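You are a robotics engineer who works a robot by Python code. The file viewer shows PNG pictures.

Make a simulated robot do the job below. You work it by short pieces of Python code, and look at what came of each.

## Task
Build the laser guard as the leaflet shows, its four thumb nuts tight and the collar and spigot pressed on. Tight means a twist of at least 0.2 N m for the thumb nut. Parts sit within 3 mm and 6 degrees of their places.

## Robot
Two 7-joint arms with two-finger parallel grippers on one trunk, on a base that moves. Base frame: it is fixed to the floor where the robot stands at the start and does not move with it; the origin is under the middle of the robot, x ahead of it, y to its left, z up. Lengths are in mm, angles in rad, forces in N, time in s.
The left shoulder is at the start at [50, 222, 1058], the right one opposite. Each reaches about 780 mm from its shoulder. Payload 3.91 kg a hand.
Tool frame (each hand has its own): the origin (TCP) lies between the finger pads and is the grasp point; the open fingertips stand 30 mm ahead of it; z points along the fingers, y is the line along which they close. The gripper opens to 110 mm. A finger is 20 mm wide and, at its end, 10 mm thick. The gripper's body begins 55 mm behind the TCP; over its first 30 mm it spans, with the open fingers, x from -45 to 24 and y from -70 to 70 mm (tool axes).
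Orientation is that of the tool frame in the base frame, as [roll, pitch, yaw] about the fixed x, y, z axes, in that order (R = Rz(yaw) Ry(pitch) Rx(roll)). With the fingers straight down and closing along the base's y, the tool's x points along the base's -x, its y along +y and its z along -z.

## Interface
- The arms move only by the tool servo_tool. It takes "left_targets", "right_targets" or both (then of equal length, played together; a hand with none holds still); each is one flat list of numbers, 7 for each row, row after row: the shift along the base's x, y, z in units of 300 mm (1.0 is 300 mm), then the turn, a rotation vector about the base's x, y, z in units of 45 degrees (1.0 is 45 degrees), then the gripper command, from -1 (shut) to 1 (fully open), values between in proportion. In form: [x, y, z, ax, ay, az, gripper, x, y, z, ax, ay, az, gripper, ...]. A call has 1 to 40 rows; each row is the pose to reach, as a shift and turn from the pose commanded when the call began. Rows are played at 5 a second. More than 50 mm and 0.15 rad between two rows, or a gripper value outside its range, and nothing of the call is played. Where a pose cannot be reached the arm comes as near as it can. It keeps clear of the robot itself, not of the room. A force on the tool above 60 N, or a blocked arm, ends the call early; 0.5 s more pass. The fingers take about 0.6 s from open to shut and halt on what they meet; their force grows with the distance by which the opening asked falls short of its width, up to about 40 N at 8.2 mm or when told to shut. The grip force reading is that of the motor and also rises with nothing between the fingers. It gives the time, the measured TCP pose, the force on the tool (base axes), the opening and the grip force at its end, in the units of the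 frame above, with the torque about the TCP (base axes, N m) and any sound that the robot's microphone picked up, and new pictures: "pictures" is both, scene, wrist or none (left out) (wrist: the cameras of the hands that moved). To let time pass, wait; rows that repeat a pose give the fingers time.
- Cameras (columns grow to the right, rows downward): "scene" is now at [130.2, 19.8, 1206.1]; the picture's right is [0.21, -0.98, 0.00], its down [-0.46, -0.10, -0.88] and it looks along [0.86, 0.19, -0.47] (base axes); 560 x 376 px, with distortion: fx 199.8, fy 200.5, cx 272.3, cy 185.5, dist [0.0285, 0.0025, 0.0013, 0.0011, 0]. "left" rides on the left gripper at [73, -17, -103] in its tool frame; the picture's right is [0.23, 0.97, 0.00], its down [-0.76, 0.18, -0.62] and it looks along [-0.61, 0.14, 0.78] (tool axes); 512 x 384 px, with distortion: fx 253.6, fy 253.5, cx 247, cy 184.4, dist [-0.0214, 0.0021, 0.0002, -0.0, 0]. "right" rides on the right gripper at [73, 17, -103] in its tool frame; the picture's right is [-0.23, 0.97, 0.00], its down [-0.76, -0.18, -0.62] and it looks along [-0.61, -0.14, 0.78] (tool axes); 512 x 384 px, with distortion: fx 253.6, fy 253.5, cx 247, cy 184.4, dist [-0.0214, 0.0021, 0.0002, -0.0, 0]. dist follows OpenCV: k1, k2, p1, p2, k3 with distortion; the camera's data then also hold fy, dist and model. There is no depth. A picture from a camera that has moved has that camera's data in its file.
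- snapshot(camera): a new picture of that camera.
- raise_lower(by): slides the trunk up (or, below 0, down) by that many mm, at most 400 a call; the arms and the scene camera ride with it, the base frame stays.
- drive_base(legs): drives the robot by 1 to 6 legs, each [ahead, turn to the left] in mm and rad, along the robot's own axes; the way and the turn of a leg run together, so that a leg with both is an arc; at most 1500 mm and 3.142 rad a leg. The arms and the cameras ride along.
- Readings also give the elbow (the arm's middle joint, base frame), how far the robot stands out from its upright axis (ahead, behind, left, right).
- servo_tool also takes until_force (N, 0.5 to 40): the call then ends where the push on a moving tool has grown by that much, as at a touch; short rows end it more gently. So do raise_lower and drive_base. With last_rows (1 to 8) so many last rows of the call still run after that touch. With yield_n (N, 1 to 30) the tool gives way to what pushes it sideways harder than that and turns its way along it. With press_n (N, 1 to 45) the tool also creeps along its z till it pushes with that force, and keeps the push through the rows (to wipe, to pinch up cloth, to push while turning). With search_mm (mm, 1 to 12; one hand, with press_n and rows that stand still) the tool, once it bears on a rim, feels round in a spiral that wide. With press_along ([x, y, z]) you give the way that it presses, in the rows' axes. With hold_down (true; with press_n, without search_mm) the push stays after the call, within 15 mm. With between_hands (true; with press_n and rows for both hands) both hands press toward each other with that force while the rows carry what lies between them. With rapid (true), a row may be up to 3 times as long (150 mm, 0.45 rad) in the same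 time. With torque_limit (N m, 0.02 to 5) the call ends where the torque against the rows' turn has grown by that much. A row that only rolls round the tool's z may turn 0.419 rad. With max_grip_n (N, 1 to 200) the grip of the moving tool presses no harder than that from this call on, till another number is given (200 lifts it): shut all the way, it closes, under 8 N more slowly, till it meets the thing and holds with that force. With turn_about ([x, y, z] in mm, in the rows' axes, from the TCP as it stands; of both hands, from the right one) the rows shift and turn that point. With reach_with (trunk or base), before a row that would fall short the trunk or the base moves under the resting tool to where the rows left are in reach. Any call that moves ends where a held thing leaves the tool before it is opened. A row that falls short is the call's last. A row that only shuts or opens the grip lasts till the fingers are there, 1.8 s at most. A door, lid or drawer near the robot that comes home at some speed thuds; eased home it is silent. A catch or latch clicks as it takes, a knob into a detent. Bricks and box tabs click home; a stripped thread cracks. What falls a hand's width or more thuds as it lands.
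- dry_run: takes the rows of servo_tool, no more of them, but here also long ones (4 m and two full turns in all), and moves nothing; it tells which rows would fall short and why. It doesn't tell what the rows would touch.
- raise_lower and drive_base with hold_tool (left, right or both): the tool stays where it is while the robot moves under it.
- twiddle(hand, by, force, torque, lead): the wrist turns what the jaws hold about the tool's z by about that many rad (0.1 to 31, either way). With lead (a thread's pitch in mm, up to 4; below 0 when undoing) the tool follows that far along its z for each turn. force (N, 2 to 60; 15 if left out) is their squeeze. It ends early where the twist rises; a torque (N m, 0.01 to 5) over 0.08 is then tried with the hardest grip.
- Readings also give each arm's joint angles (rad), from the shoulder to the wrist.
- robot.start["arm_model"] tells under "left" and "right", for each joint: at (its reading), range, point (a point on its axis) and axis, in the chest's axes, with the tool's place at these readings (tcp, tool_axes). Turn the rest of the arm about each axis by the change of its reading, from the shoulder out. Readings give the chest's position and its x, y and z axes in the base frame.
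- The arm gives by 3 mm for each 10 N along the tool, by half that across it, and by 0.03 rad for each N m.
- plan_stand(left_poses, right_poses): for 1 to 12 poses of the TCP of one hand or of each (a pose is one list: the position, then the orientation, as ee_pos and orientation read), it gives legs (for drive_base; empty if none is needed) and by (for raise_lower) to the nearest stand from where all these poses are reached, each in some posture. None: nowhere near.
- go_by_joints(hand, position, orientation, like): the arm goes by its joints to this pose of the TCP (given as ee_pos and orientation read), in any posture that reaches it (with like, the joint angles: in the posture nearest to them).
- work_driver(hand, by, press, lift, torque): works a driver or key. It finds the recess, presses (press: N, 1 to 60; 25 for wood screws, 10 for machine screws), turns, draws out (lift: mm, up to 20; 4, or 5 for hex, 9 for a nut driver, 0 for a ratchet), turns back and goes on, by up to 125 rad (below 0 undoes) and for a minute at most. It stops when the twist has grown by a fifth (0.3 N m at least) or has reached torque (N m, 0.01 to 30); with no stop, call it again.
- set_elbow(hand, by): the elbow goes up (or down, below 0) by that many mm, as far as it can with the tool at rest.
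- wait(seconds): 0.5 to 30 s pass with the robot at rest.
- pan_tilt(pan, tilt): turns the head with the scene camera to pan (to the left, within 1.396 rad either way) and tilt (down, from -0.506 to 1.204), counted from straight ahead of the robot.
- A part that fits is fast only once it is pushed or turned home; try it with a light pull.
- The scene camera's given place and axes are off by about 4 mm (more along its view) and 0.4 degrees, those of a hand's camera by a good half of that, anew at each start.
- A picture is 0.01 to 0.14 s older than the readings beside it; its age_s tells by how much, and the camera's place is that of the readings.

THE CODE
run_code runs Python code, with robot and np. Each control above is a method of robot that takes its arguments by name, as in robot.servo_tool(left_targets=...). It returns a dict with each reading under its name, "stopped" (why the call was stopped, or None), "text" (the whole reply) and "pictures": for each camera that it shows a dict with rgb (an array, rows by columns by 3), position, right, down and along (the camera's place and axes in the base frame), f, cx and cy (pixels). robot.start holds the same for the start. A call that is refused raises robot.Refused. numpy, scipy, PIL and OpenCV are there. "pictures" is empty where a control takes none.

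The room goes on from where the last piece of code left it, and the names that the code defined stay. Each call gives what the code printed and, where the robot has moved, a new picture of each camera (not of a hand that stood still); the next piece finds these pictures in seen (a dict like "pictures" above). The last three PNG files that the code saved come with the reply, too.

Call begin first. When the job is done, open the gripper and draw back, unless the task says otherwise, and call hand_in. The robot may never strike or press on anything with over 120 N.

Request:
begin()

```text
The code runs in /workdir/runs/start0.
clock: 0.0
left_ee_pos: [357.2, 189.8, 1148.5]
left_orientation: [3.141, 0.0, 3.142]
left_ft_force: [-0.8, -1.4, -0.2]
left_ft_torque: [0.01, -0.03, -0.01]
left_opening: 110.1
left_gripper_force: 0.1
left_joint angles: [2.26, 0.75, -1.499, 1.698, 2.187, -2.011, 1.108]
left_elbow: [228.1, 410.2, 1205.0]
right_ee_pos: [304.4, -459.9, 1158.4]
right_orientation: [3.141, -0.001, 3.141]
right_ft_force: [0.3, 0.9, 0.3]
right_ft_torque: [0.02, -0.01, 0.01]
right_opening: 110.0
right_gripper_force: 0.2
right_joint angles: [2.103, -0.124, 1.168, 1.511, 1.014, 2.011, 1.517]
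right_elbow: [301.4, -204.5, 1217.3]
trunk travel left (down, up): [-300.0, 182.0]
robot x, y, heading: [0.1, -0.9, 0.0]
stands out: [402.0, 293.0, 475.0, 530.0]
chest position: [-1.2, -0.5, 1057.6]
chest axes: [[1.0, 0.0, 0.0], [0.0, 1.0, 0.0], [0.0, 0.0, 1.0]]
head pan, tilt: [0.216, 0.485]
at 0 s; pictures: scene, right, left
```

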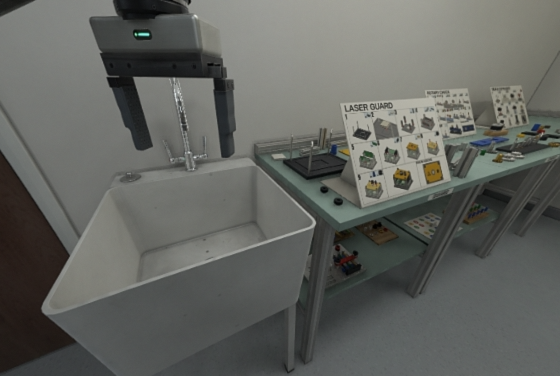

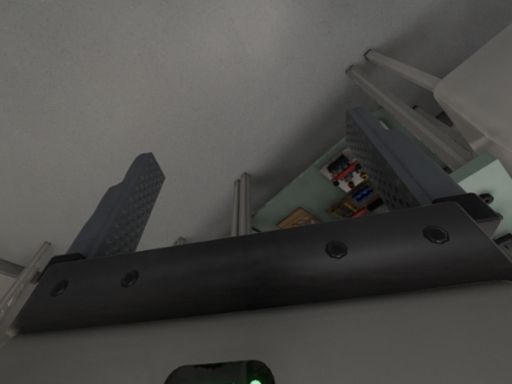

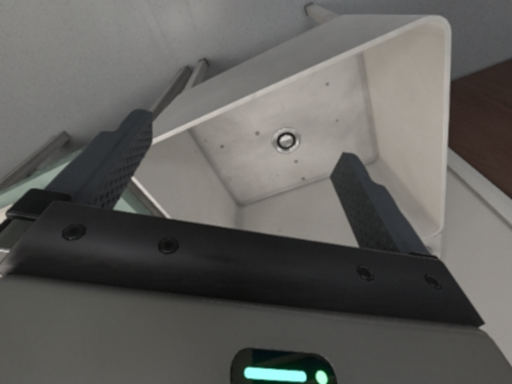

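```python
from PIL import Image
import cv2, json
print(robot.start.keys())
print(robot.start["arm_model"])
def save(p,name,s=2):
    im=Image.fromarray(p['rgb']); im=im.resize((im.width*s,im.height*s),Image.LANCZOS); im.save(name)
r=robot.pan_tilt(pan=-0.5,tilt=0.45)
print(r['text'])
p=r['pictures']['scene']
print({k:v for k,v in p.items() if k!='rgb'})
save(p,'a.png',3)
```

```text
dict_keys(['stopped', 'text', 'clock', 'left_ee_pos', 'left_orientation', 'left_ft_force', 'left_ft_torque', 'left_opening', 'left_gripper_force', 'left_joint angles', 'left_elbow', 'right_ee_pos', 'right_orientation', 'right_ft_force', 'right_ft_torque', 'right_opening', 'right_gripper_force', 'right_joint angles', 'right_elbow', 'trunk travel left (down, up)', 'robot x, y, heading', 'stands out', 'chest position', 'chest axes', 'head pan, tilt', 'pictures', 'arm_model'])
{'left': {'at': [2.2595, 0.75136, -1.49889, 1.69768, 2.18637, -2.0101, 1.10828], 'range': [[-1.15192, 2.96706], [-0.40143, 2.56563], [-2.56563, 2.56563], [0.03491, 2.51327], [-2.86234, 2.86234], [-2.00713, 2.00713], [-3.00197, 3.00197]], 'point': [[50.0, 157.8, 0.0], [50.0, 222.2, 0.0], [100.4, 283.2, 41.5], [227.5, 410.8, 148.0], [277.2, 347.9, 197.6], [356.5, 189.4, 280.9], [356.5, 189.4, 225.9]], 'axis': [[0.0, -1.0, 0.0], [-0.6355, 0.0, 0.7721], [-0.5642, -0.6826, -0.4644], [0.6717, -0.0525, -0.739], [-0.4048, 0.8094, -0.4254], [-0.8944, -0.4472, 0.0002], [0.0001, 0.0002, 1.0]], 'slides': [False, False, False, False, False, False, False], 'tcp': [356.5, 189.3, 90.9], 'tool_axes': [[-1.0, -0.0012, 0.0001], [-0.0012, 1.0, -0.0002], [-0.0001, -0.0002, -1.0]]}, 'right': {'at': [2.1026, -0.12427, 1.1678, 1.51111, 1.01351, 2.00992, 1.51634], 'range': [[-1.15192, 2.96706], [-0.40143, 2.56563], [-2.56563, 2.56563], [0.03491, 2.51327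], [-2.86234, 2.86234], [-2.00713, 2.00713], [-3.00197, 3.00197]], 'point': [[50.0, -157.8, 0.0], [50.0, -222.2, 0.0], [126.4, -211.2, 44.9], [302.5, -203.6, 157.7], [315.2, -283.3, 206.4], [305.5, -460.3, 289.7], [305.5, -460.3, 234.7]], 'axis': [[0.0, -1.0, 0.0], [0.5071, 0.0, -0.8619], [0.8552, 0.124, 0.5032], [0.5084, -0.3892, -0.7682], [-0.0494, -0.9037, 0.4252], [0.9985, -0.0545, 0.0], [0.0, 0.0, -1.0]], 'slides': [False, False, False, False, False, False, False], 'tcp': [305.5, -460.3, 99.7], 'tool_axes': [[-1.0, 0.0001, 0.0], [0.0001, 1.0, 0.0], [0.0, 0.0, -1.0]]}}
clock: 1.5
left_ee_pos: [357.2, 189.9, 1148.5]
left_orientation: [3.141, 0.0, 3.142]
left_ft_force: [0.6, -0.3, -0.2]
left_ft_torque: [-0.03, -0.03, -0.02]
left_opening: 110.1
left_gripper_force: 0.0
left_joint angles: [2.26, 0.75, -1.499, 1.698, 2.187, -2.011, 1.108]
left_elbow: [228.1, 410.2, 1205.0]
right_ee_pos: [304.4, -459.9, 1158.4]
right_orientation: [3.141, -0.001, 3.141]
right_ft_force: [0.0, -0.5, 0.3]
right_ft_torque: [-0.04, -0.04, 0.02]
right_opening: 110.0
right_gripper_force: 0.0
right_joint angles: [2.103, -0.124, 1.168, 1.511, 1.014, 2.011, 1.517]
right_elbow: [301.4, -204.5, 1217.3]
trunk travel left (down, up): [-300.0, 182.0]
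robot x, y, heading: [0.1, -0.9, 0.0]
stands out: [402.0, 293.0, 475.0, 530.0]
chest position: [-1.2, -0.5, 1057.6]
chest axes: [[1.0, 0.0, 0.0], [0.0, 1.0, 0.0], [0.0, 0.0, 1.0]]
head pan, tilt: [-0.499, 0.45]
{'position': array([ 121.7,  -44.5, 1209.3]), 'right': array([-0.4782, -0.8783,  0.    ]), 'down': array([-0.3819,  0.2079, -0.9005]), 'along': array([ 0.7909, -0.4306, -0.4348]), 'f': 199.8, 'cx': 272.3, 'cy': 185.5, 'fy': 200.5, 'dist': array([0.0285, 0.0025, 0.0013, 0.0011, 0.    ]), 'model': 'radial', 'age_s': 0.035}
at 1 s; pictures: scene, a.png
```

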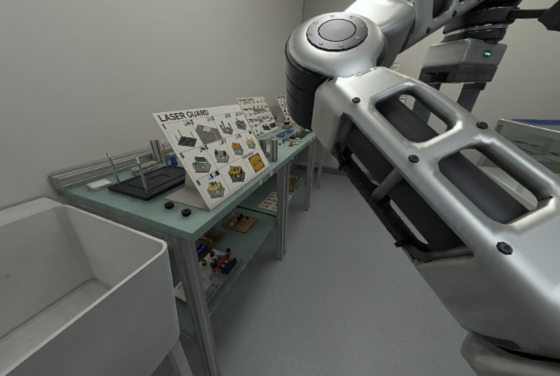

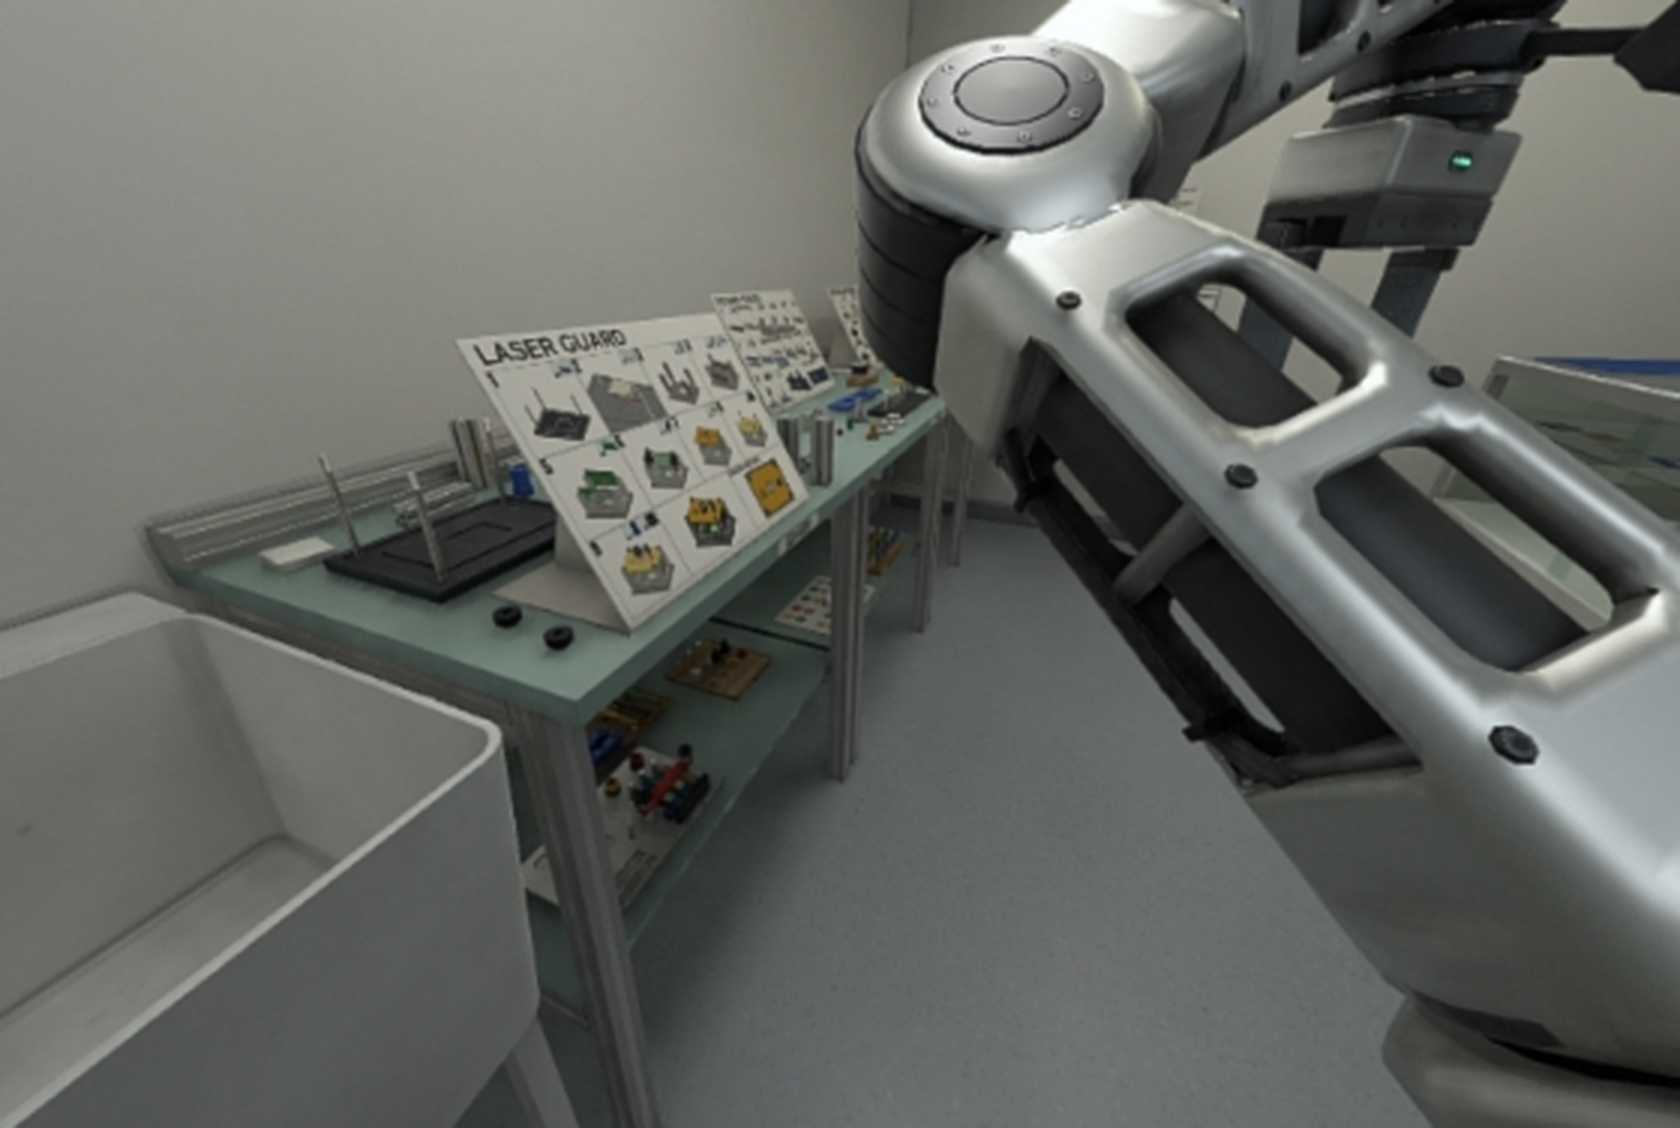

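```python
from scipy.spatial.transform import Rotation as Rot
def Kof(p):
    return np.array([[p['f'],0,p['cx']],[0,p.get('fy',p['f']),p['cy']],[0,0,1.]])
def ray(p,u,v):
    n=cv2.undistortPoints(np.array([[[u,v]]],float),Kof(p),np.array(p['dist'],float))[0,0]
    d=n[0]*np.array(p['right'])+n[1]*np.array(p['down'])+np.array(p['along'])
    return np.array(p['position'],float),d/np.linalg.norm(d)
def onz(p,u,v,z):
    o,d=ray(p,u,v); return o+d*(z-o[2])/d[2]
def proj(p,X):
    X=np.atleast_2d(np.array(X,float))-np.array(p['position'])
    Rm=np.array([p['right'],p['down'],p['along']])
    c=X@Rm.T
    uv,_=cv2.projectPoints(c,np.zeros(3),np.zeros(3),Kof(p),np.array(p['dist'],float))
    return uv[:,0,:]
def tri(obs):
    A=np.zeros((3,3));b=np.zeros(3);rs=[]
    for p,u,v in obs:
        o,d=ray(p,u,v);M=np.eye(3)-np.outer(d,d);A+=M;b+=M@o;rs.append((o,M))
    X=np.linalg.solve(A,b)
    return X,[float(np.linalg.norm(M@(X-o))) for o,M in rs]
P={}
P['s0']=robot.start['pictures']['scene'];P['s1']=p
for z in (750,800,850,900):
    print(z,onz(P['s1'],193,234,z),onz(P['s1'],285,163,z),onz(P['s0'],339,223,z),onz(P['s0'],560,153,z),onz(P['s0'],256,156,z))
ims=[]
for pan in (1.39,-1.39):
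    r=robot.pan_tilt(pan=pan,tilt=0.5); ims.append(r['pictures']['scene']['rgb']); P['pan%d'%np.sign(pan)]=r['pictures']['scene']
Image.fromarray(np.vstack(ims)).resize((1120,1504)).save('a.png')
```

```text
750 [748.09480264 -68.43493071 750.        ] [1227.25484252 -745.9480364   750.        ] [745.89664452 -90.71849319 750.        ] [ 1827.61582984 -1524.99078376   750.        ] [1371.44028024  406.18795175  750.        ]
800 [679.90464341 -65.82934278 800.        ] [1106.90269332 -669.58748378  800.        ] [678.40084924 -78.60289429 800.        ] [ 1641.53647993 -1355.64296708   800.        ] [1235.36921247  363.83014077  800.        ]
850 [611.71448419 -63.22375486 850.        ] [ 986.55054413 -593.22693115  850.        ] [610.90505396 -66.48729539 850.        ] [ 1455.45713003 -1186.2951504    850.        ] [1099.29814469  321.47232979  850.        ]
900 [543.52432496 -60.61816693 900.        ] [ 866.19839493 -516.86637853  900.        ] [543.40925869 -54.37169648 900.        ] [ 1269.37778012 -1016.94733372   900.        ] [963.22707692 279.11451881 900.        ]
at 7 s; pictures: scene, a.png
```

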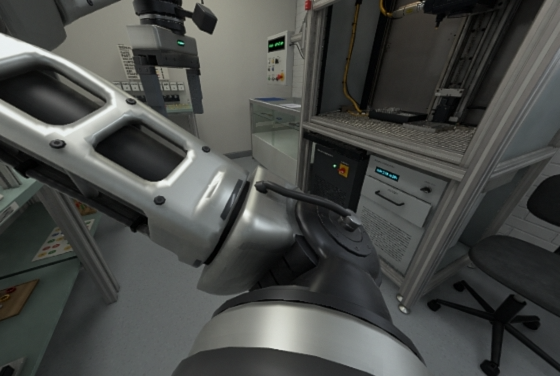

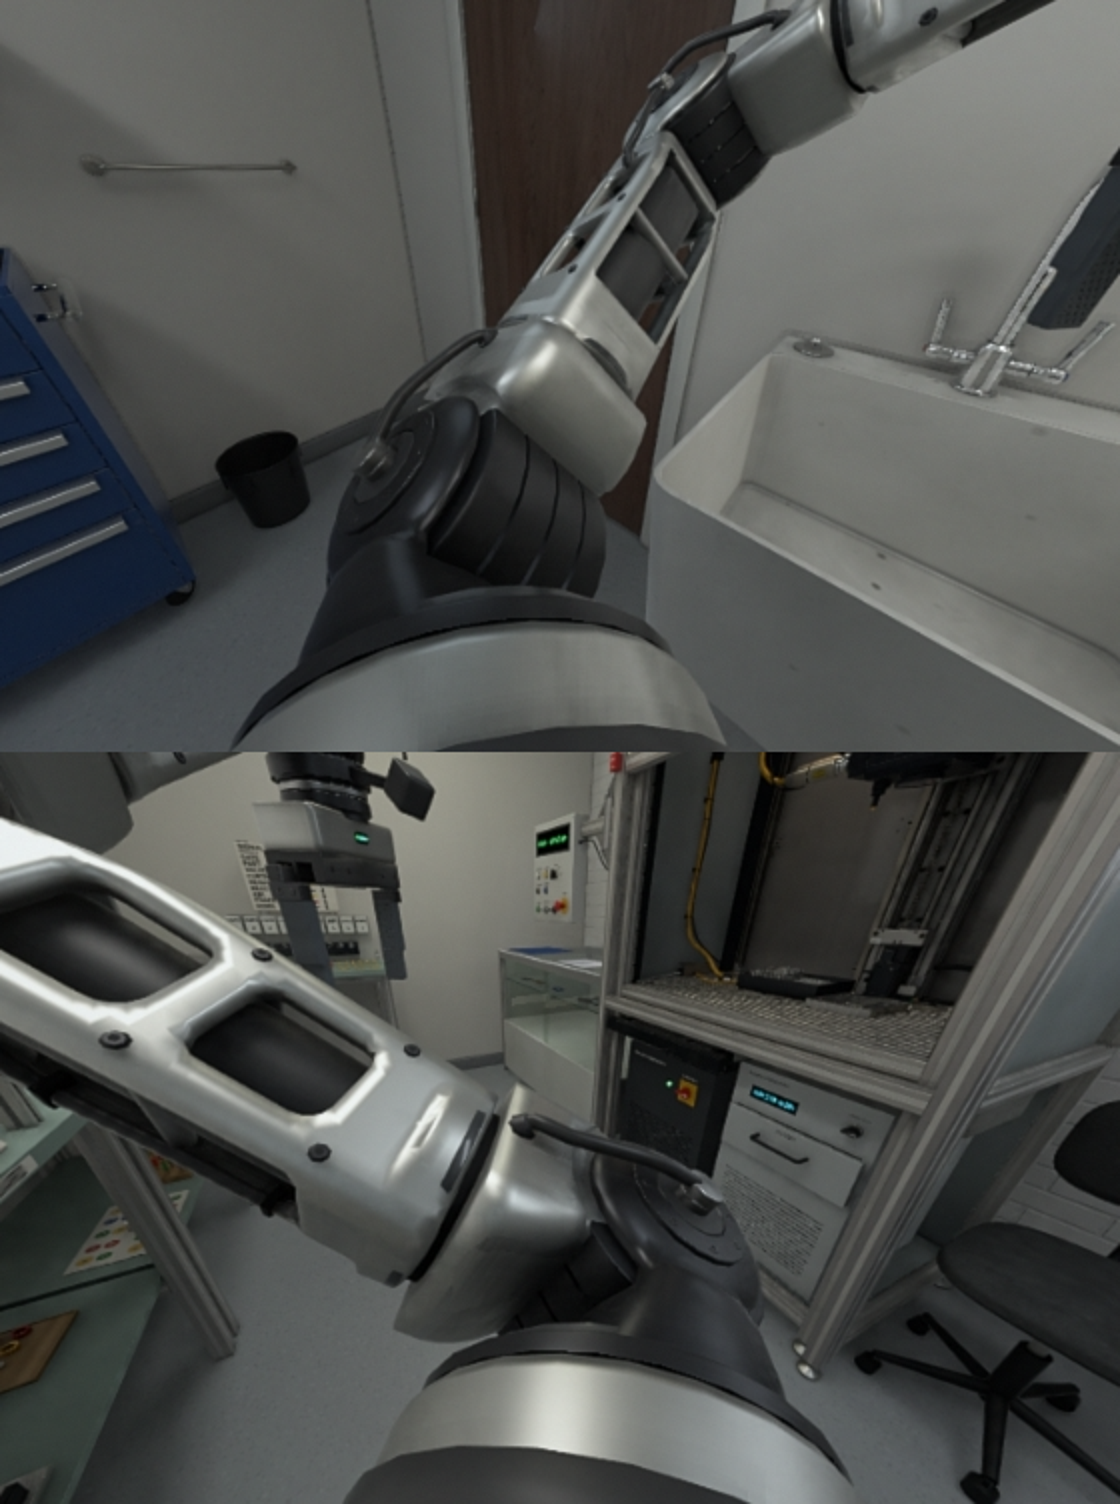

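```python
q=P['pan-1']
for n,uv in dict(foot=(403,311),chairwheel=(434,305),chairwheel2=(491,368),benchleg=(113,300),machinefar=(300,215)).items():
    print(n,onz(q,*uv,0).round())
print('machine table corners',onz(q,304,125,950).round(),onz(q,461,170,950).round())
q=P['s1']
for n,uv in dict(leg2=(280,259),leg3=(306,209),leg4=(318,187)).items(): print(n,onz(q,*uv,0).round())
q=P['s0']
for n,uv in dict(leg1=(307,361),sinkleg=(291,371),leg2=(414,294),leg3=(483,256)).items(): print(n,onz(q,*uv,0).round())
for z in (850,900): print('sink',onz(q,315,222,z).round(),onz(q,44,309,z).round())
print('leaflet', onz(P['s1'],210,210,855).round(),onz(P['s1'],269,167,855).round(),onz(P['s0'],362,208,855).round(),onz(P['s0'],451,179,855).round())
print(tri([(P['s1'],152,113),(P['s0'],340,103)]))
r=robot.pan_tilt(pan=-0.2,tilt=1.2)
```

```text
foot [-561. -912.    0.]
chairwheel [-752. -987.    0.]
chairwheel2 [-851. -724.    0.]
benchleg [1147. -666.    0.]
machinefar [   76. -1712.     0.]
machine table corners [   91. -1313.   950.] [-399. -748.  950.]
leg2 [1125. -660.    0.]
leg3 [ 1612. -1285.     0.]
leg4 [ 1982. -1769.    -0.]
leg1 [637. -39.   0.]
sinkleg [584.  31.   0.]
leg2 [1131. -675.    0.]
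leg3 [ 1596. -1297.     0.]
sink [601.  -1. 850.] [262. 453. 850.]
sink [535.   2. 900.] [243. 392. 900.]
leaflet [ 703. -130.  855.] [ 962. -483.  855.] [ 696. -140.  855.] [ 987. -509.  855.]
(array([ 762.91831325,  -34.99668229, 1148.52904232]), [1.2533306398200785, 1.2533306398200028])
at 8 s; pictures: scene
```

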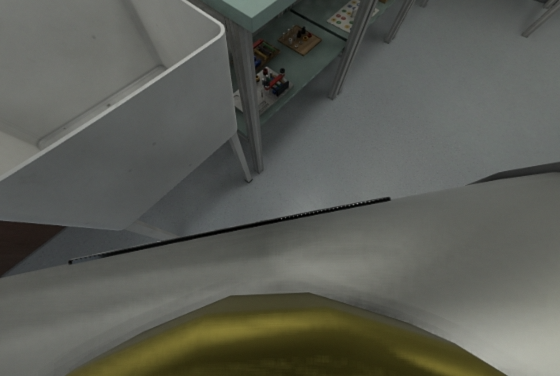

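```python
r=robot.raise_lower(by=150)
r=robot.drive_base(legs=[[0,np.radians(-60)],[820,0],[0,np.radians(97.6)]])
print(r['text'])
r=robot.pan_tilt(pan=0,tilt=0.55)
P['s2']=r['pictures']['scene'];save(P['s2'],'a.png',3)
```

```text
clock: 22.0
left_ee_pos: [581.6, -349.1, 1299.1]
left_orientation: [-3.14, 0.001, -2.492]
left_ft_force: [0.2, -0.5, 0.8]
left_ft_torque: [-0.02, 0.02, -0.01]
left_opening: 110.1
left_gripper_force: 0.1
left_joint angles: [2.258, 0.75, -1.496, 1.695, 2.185, -2.014, 1.108]
left_elbow: [346.7, -250.8, 1356.3]
right_ee_pos: [933.9, -899.3, 1307.5]
right_orientation: [-3.141, -0.001, -2.494]
right_ft_force: [0.0, 0.7, -0.4]
right_ft_torque: [0.0, -0.02, -0.01]
right_opening: 110.0
right_gripper_force: 0.1
right_joint angles: [2.103, -0.122, 1.164, 1.51, 1.014, 2.012, 1.513]
right_elbow: [777.3, -696.7, 1366.9]
trunk travel left (down, up): [-449.0, 34.0]
robot x, y, heading: [409.6, -716.7, 0.652]
stands out: [402.0, 293.0, 474.0, 531.0]
chest position: [411.7, -715.8, 1206.9]
chest axes: [[0.797, 0.604, 0.0], [-0.604, 0.797, 0.0002], [0.0001, -0.0001, 1.0]]
head pan, tilt: [-0.199, 1.199]
at 23 s; pictures: scene, right, left, a.png
```

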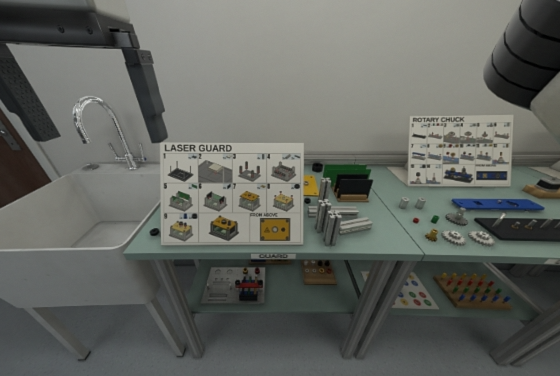

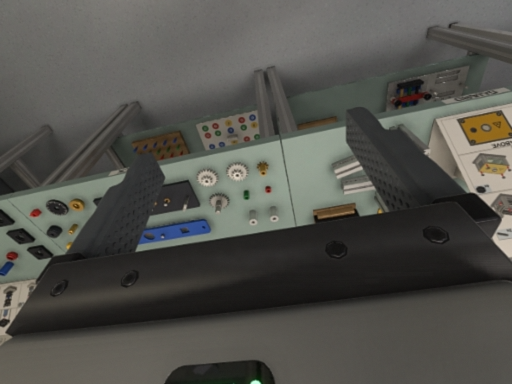

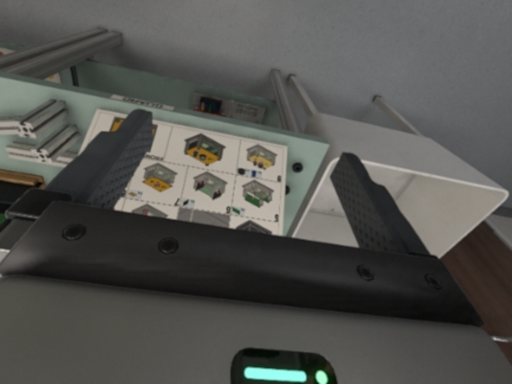

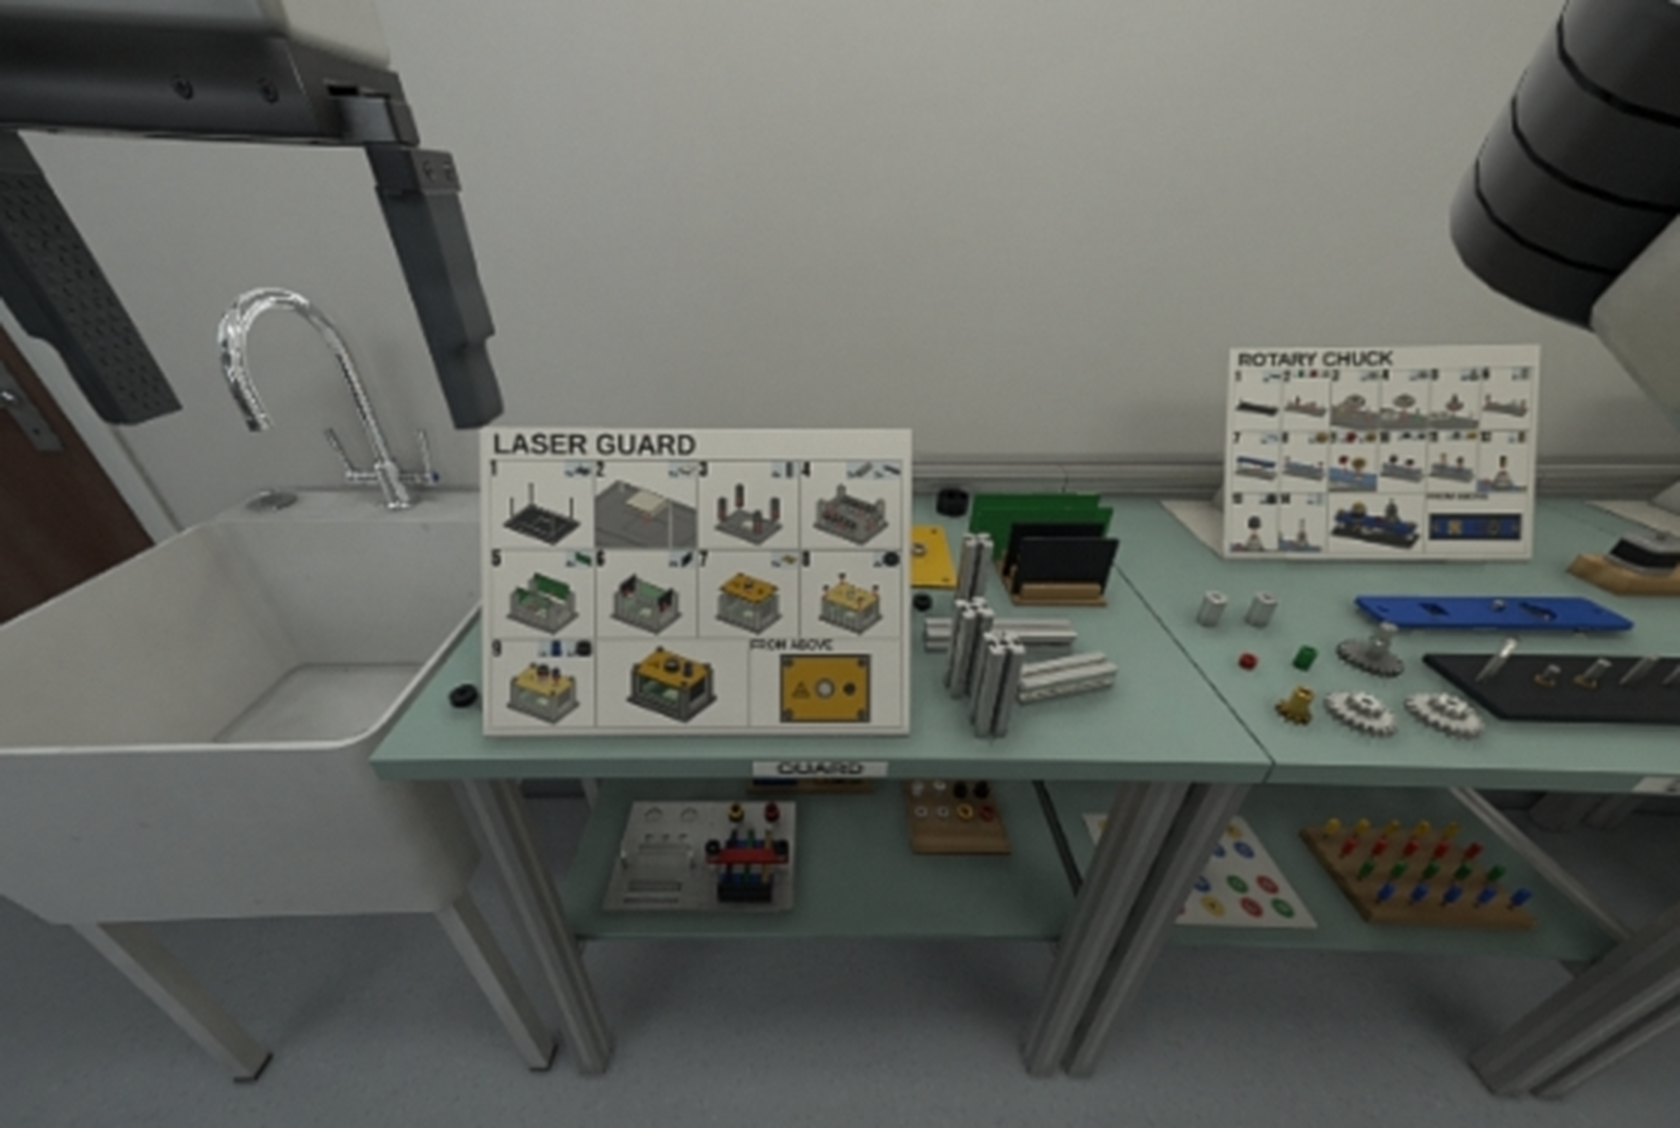

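```python
s0,s1,s2=P['s0'],P['s1'],P['s2']
print('corner',tri([(s1,193,234),(s0,339,223),(s2,124,253.5)]))
print('leaf TL',tri([(s1,152,113),(s0,340,103),(s2,160,143)]))
print('leaf BL',tri([(s1,210,210),(s0,362,208),(s2,161.3,244.5)]))
print('leaf BR',tri([(s1,269,167),(s0,451,179),(s2,303,244)]))
print('leaf TR',tri([(s1,239,104.5),(s0,434,96),(s2,303.5,143)]))
for uv in [(124,253.5),(423,254),(559,259),(360,168),(305,166)]: print(onz(s2,*uv,860))
```

```text
corner (array([573.49737231, -60.44458722, 878.44450098]), [1.3540306241018496, 0.9362060081216454, 1.1031180194972112])
leaf TL (array([ 768.05554691,  -35.27805399, 1147.73884782]), [1.6053152674363858, 0.9561993740771337, 0.6527337925436281])
leaf BL (array([ 649.20973969, -123.76407175,  887.06910676]), [1.3325876855090926, 3.389026032412305, 2.2223581876718494])
leaf BR (array([ 906.22396245, -456.0687452 ,  883.99732497]), [5.830267399530114, 5.11325299234454, 1.5862857038817795])
leaf TR (array([1021.56963068, -368.16556131, 1147.20567146]), [1.4010409112499644, 1.1584384986255662, 0.26374149619183507])
[576.35636332 -36.23687418 860.        ]
[1112.72000082 -744.39177672  860.        ]
[ 1325.66308486 -1034.2964515    860.        ]
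[1580.21111601 -424.38743246  860.        ]
[1423.27049126 -175.97270477  860.        ]
at 23 s; pictures: none, as the robot has not moved
```

```python
TH=np.radians(37.2); O=np.array([573.5,-60.4,0]); RB=Rot.from_euler('z',TH).as_matrix()
def toB(X): return (np.array(X,float)-O)@RB
def toW(X): return np.array(X,float)@RB.T+O
def camB(p):
    q=dict(p); q['position']=toB(p['position'])
    for k in('right','down','along'): q[k]=np.array(p[k])@RB
    return q
S={'r':r}
GR={'left':1.0,'right':1.0}
def upd(r):
    S['r']=r; return r
def pose(h,r=None):
    r=r or S['r']
    return toB(r[h+'_ee_pos']), RB.T@Rot.from_euler('xyz',r[h+'_orientation']).as_matrix()
R0=np.diag([-1.,1,-1])
def Rd(yaw=0,pitch=0,roll=0):
    # fingers down; pitch>0 swings the fingers toward the heading yaw (deg)
    return Rot.from_euler('z',yaw,degrees=True).as_matrix()@Rot.from_euler('y',-pitch,degrees=True).as_matrix()@Rot.from_euler('x',roll,degrees=True).as_matrix()@R0
def g_of(w): return float(np.clip(w/55-1,-1,1))
def mkrows(h,wps,step=40,astep=0.13,g=None):
    p0,Rr0=pose(h); rows=[]; pp,Rp=p0,Rr0
    g=GR[h] if g is None else g
    for wp in wps:
        p,Rr=wp
        p=pp if p is None else np.array(p,float); Rr=Rp if Rr is None else Rr
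        rv=Rot.from_matrix(Rr@Rp.T).as_rotvec()
        n=int(max(1,np.ceil(np.linalg.norm(p-pp)/step),np.ceil(np.linalg.norm(rv)/astep)))
        for i in range(1,n+1):
            t=i/n; pi=pp+(p-pp)*t; Ri=Rot.from_rotvec(rv*t).as_matrix()@Rp
            rows.append(list(RB@(pi-p0)/300)+list(RB@Rot.from_matrix(Ri@Rr0.T).as_rotvec()/(np.pi/4))+[g])
        pp,Rp=p,Rr
    return rows
def flat(rows): return [float(x) for r_ in rows for x in r_]
def ypr(Rr):
    return Rot.from_matrix(Rr@R0.T).as_euler('ZYX',degrees=True)*np.array([1,-1,1])
def show(h,r=None):
    r=r or S['r']; p,Rr=pose(h,r)
    print(h,'p',p.round(1),'ypr',ypr(Rr).round(1),'F',(np.array(r[h+'_ft_force'])@RB).round(1),'T',(np.array(r[h+'_ft_torque'])@RB).round(2),'op',r[h+'_opening'],'gf',r[h+'_gripper_force'],'elb',toB(r[h+'_elbow']).round(),'q',np.round(r[h+'_joint angles'],2),'stop',r['stopped'])
    ex=extra(r)
    if ex: print('   ',ex)
KN=('clock','left_','right_','trunk travel','robot x','stands out','chest ','head pan')
def extra(r): return ' | '.join(l for l in r['text'].split('\n') if not l.startswith(KN) and l.strip())
def mv(h,*wps,step=40,astep=0.13,g=None,hold=0,quiet=False,**kw):
    if g is not None: GR[h]=g
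    rows=mkrows(h,wps,step,astep); rows+= [rows[-1]]*hold
    assert len(rows)<=40,len(rows)
    r=upd(robot.servo_tool(**{h+'_targets':flat(rows)},**kw))
    if not quiet or r['stopped']: show(h)
    return r
def dry(h,*wps):
    rows=mkrows(h,wps,step=100,astep=0.4)
    r=robot.dry_run(**{h+'_targets':flat(rows)}); print(r['text']); return r
def snap(c): return camB(robot.snapshot(camera=c)['pictures'][c])
def base():
    x,y,t=S['r']['robot x, y, heading']; print('base',toB([x,y,0]).round(1),round(np.degrees(t-TH),2),'chest z',S['r']['chest position'][2],S['r']['trunk travel left (down, up)'],S['r']['stands out'])
for k in list(P): P[k]=camB(P[k])
show('left');show('right');base()
dry('left',([-20,-200,1100],Rd(0,40)))
```

```text
left p [-168.1 -234.6 1299.1] ypr [ 0.   0.1 -0.1] F [ 0.2 -0.1 -0.8] T [-0.    0.01 -0.03] op 110.1 gf 0.0 elb [-296.  -15. 1356.] q [ 2.26  0.75 -1.5   1.7   2.18 -2.01  1.11] stop None
right p [-219.9 -885.8 1307.5] ypr [-0.   0.1  0. ] F [ 0.6 -0.6  0.9] T [ 0.   -0.01  0.01] op 110.0 gf 0.1 elb [-222. -630. 1367.] q [ 2.1  -0.12  1.16  1.51  1.01  2.01  1.52] stop None
base [-527.3 -423.7    0. ] 0.16 chest z 1206.9 [-449.0, 34.0] [402.0, 293.0, 475.0, 531.0]
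every row is in reach
at 23 s; pictures: scene
```

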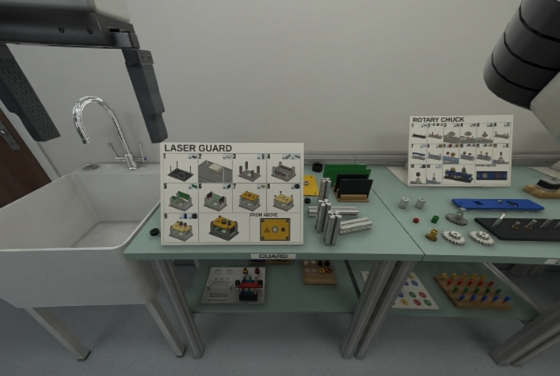

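```python
CAM={'left':np.array([73,-17,-103.]),'right':np.array([73,17,-103.])}
LTL=np.array([170,-97.5,1148.]); LS=np.array([22-170,0,885-1148.]); LS/=np.linalg.norm(LS); LT=np.array([0,-1.,0]); LN=np.cross(LS,LT)
if LN[2]<0: LN=-LN
def rect(p,o,e1,e2,w,h,s):
    a,b=np.meshgrid((np.arange(int(w*s))+.5)/s,(np.arange(int(h*s))+.5)/s)
    X=np.array(o)+a[...,None]*np.array(e1)+b[...,None]*np.array(e2)
    c=(X-p['position'])@np.array([p['right'],p['down'],p['along']]).T
    zz=np.maximum(c[...,2],1e-3); x=c[...,0]/zz;y=c[...,1]/zz; r2=x*x+y*y; k1,k2,p1,p2,k3=p['dist']
    f=1+k1*r2+k2*r2*r2
    u=p['f']*(x*f+2*p1*x*y+p2*(r2+2*x*x))+p['cx']; v=p['fy']*(y*f+p1*(r2+2*y*y)+2*p2*x*y)+p['cy']
    u[(c[...,2]<=0)|(r2>4)]=-10
    return cv2.remap(p['rgb'],u.astype('f4'),v.astype('f4'),cv2.INTER_CUBIC)
def leafpose(t,s,d=200,h='left'):
    Rr=Rd(0,40); c=LTL+LT*t+LS*s+LN*d
    return c-Rr@CAM[h],Rr
r=mv('left',leafpose(110,80,220))
p=snap('left');P['L1']=p
Image.fromarray(rect(p,LTL-10*LT-10*LS,LT,LS,300,220,4)).save('a.png')
```

```text
left p [  60.7 -188.3 1154.9] ypr [-0.4 39.6  0.4] F [ 0.2 -0.5  0.5] T [ 0.02 -0.01  0.  ] op 110.1 gf 0.0 elb [-275.    4. 1286.] q [ 1.95  0.83 -1.78  1.66  1.3  -1.16  0.9 ] stop None
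    left joints allow a turn about the tool's z of: [3.84, -2.094]
at 25 s; pictures: scene, left, a.png
```

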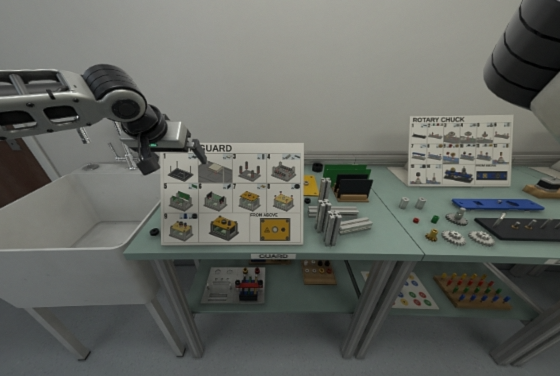

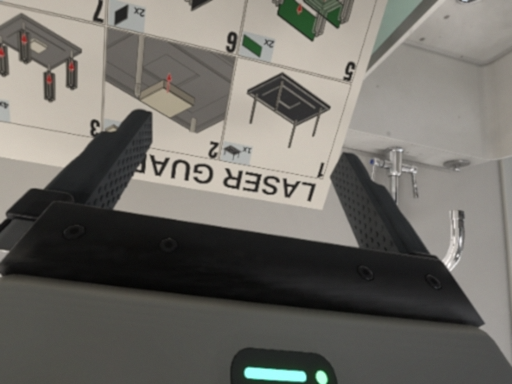

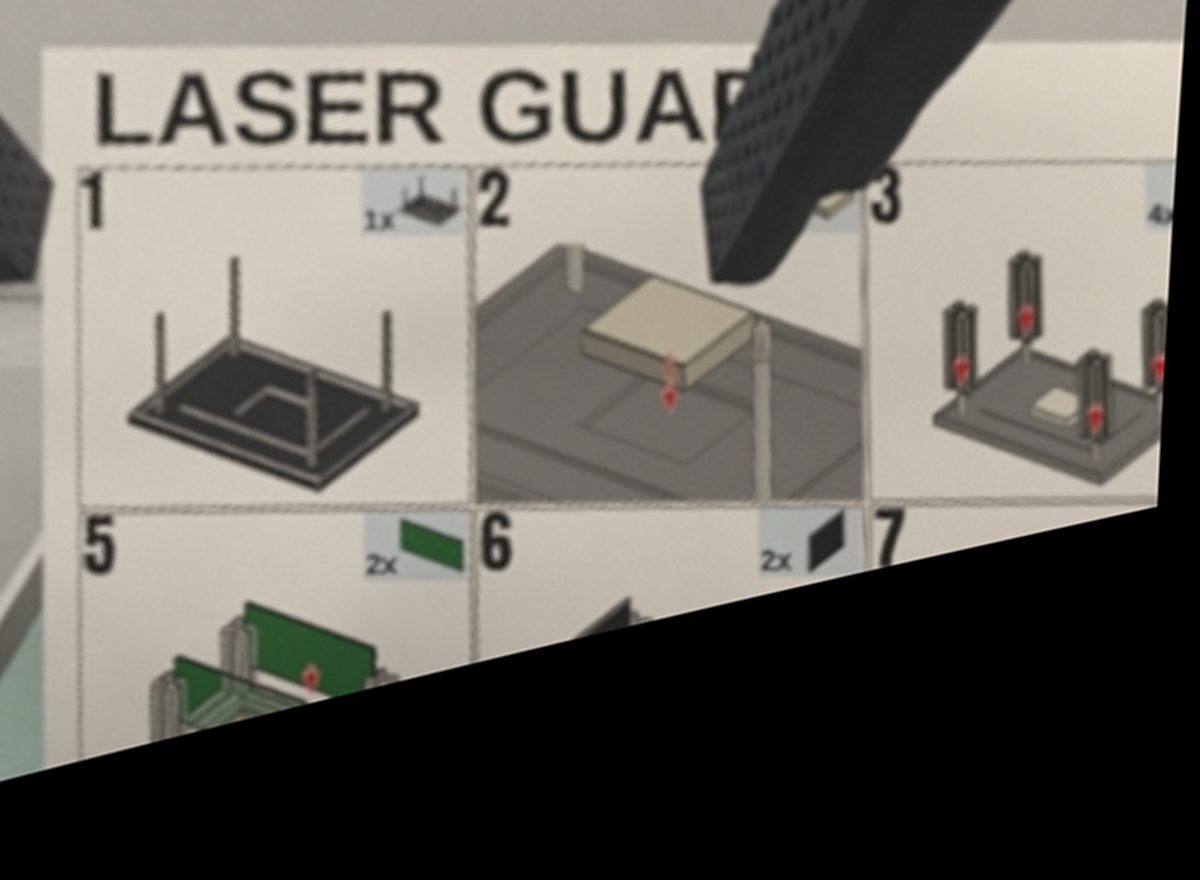

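```python
cells={}
order=[(0,0),(0,1),(0,2),(0,3),(1,3),(1,2),(1,1),(1,0)]
for (i,j) in order:
    t=58+98*j; s=73+85*i
    r=mv('left',leafpose(t+8,s-5,185),quiet=True)
    p=snap('left'); cells[(i,j)]=p
def cell(i,j,s=7): 
    return rect(cells[(i,j)],LTL+LT*(4+98*j)+LS*(27+85*i),LT,LS,108,94,s)
Image.fromarray(np.vstack([np.hstack([cell(0,0),cell(0,1)]),np.hstack([cell(0,2),cell(0,3)])])).save('a.png')
Image.fromarray(np.vstack([np.hstack([cell(1,0),cell(1,1)]),np.hstack([cell(1,2),cell(1,3)])])).save('b.png')
show('left')
```

```text
left p [  55.5 -146.  1073.7] ypr [-0.2 39.9 -0.1] F [-0.4  0.6 -0.4] T [ 0.01  0.01 -0.01] op 110.1 gf 0.0 elb [-295.   30. 1258.] q [ 1.88  0.95 -1.95  1.72  1.18 -0.94  0.94] stop None
    left joints allow a turn about the tool's z of: [4.014, -2.094]
at 33 s; pictures: scene, left, a.png, b.png
```

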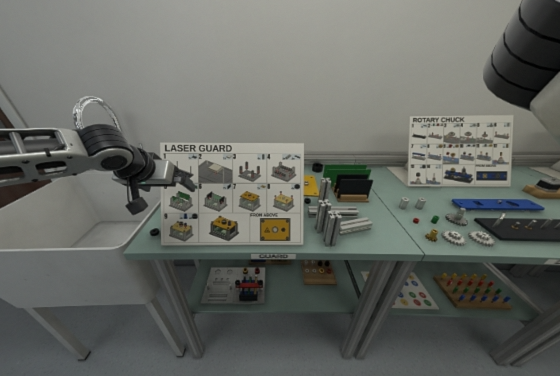

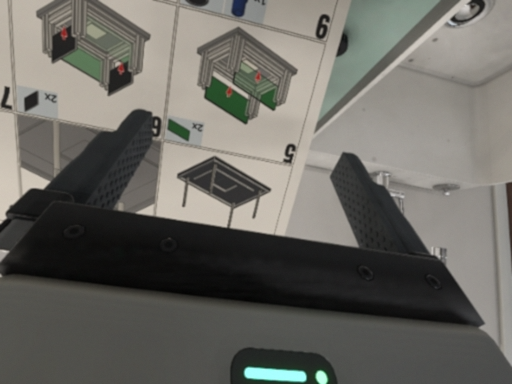

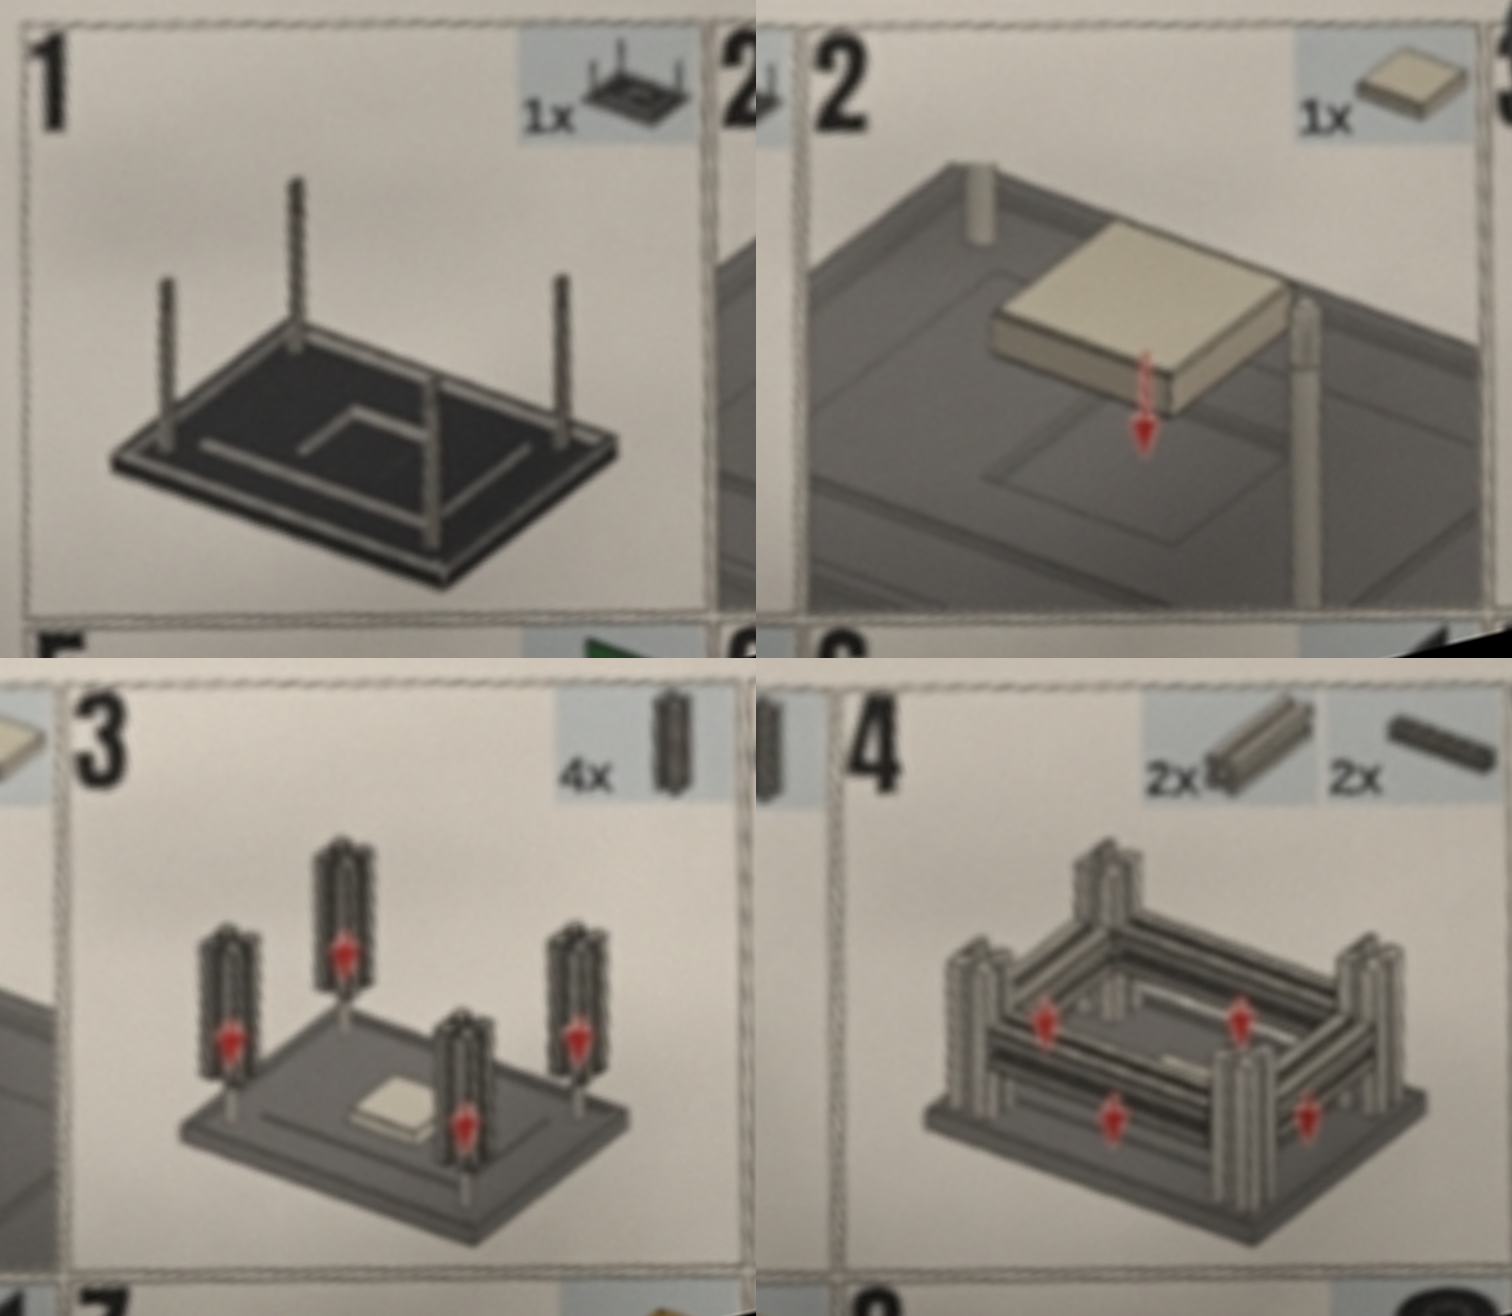

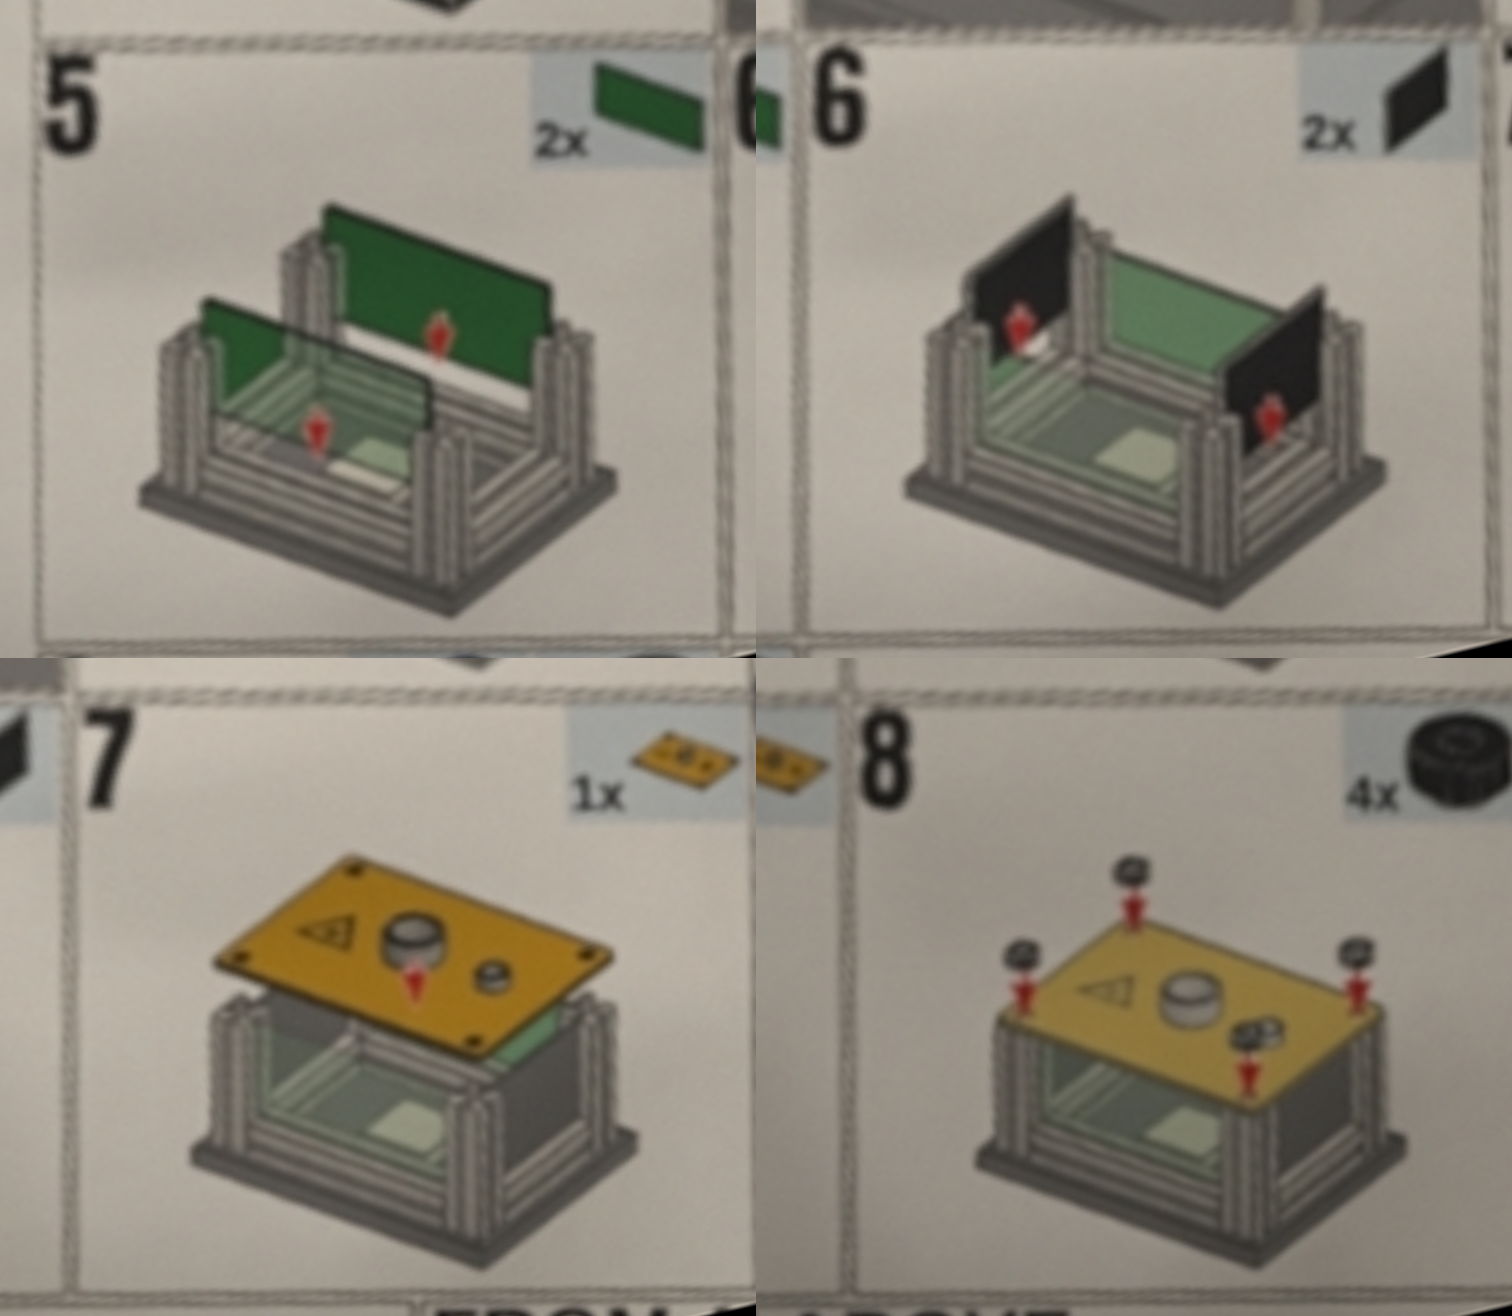

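```python
out=[]
for k,(t,w) in enumerate([(58,108),(182,160),(330,160)]):
    r=mv('left',leafpose(t+8,238,190),quiet=True)
    p=snap('left'); cells[(2,k)]=p
    out.append(rect(p,LTL+LT*(t-w/2)+LS*(197),LT,LS,w,98,7))
Image.fromarray(out[0]).save('a.png');Image.fromarray(out[1]).save('b.png');Image.fromarray(out[2]).save('c.png')
mv('left',([-60,-350,1100],None),([-60,-300,1290],Rd(0,10)))
```

```text
left p [ -60.  -296.6 1289.3] ypr [-0.1  9.8 -0.4] F [0.2 0.1 0.6] T [ 0.01 -0.03  0.01] op 110.1 gf 0.0 elb [-249.  -83. 1356.] q [ 2.17  0.48 -1.53  1.38  1.91 -1.86  0.95] stop None
    left joints allow a turn about the tool's z of: [3.84, -2.094]
at 39 s; pictures: scene, left, a.png, b.png, c.png
```

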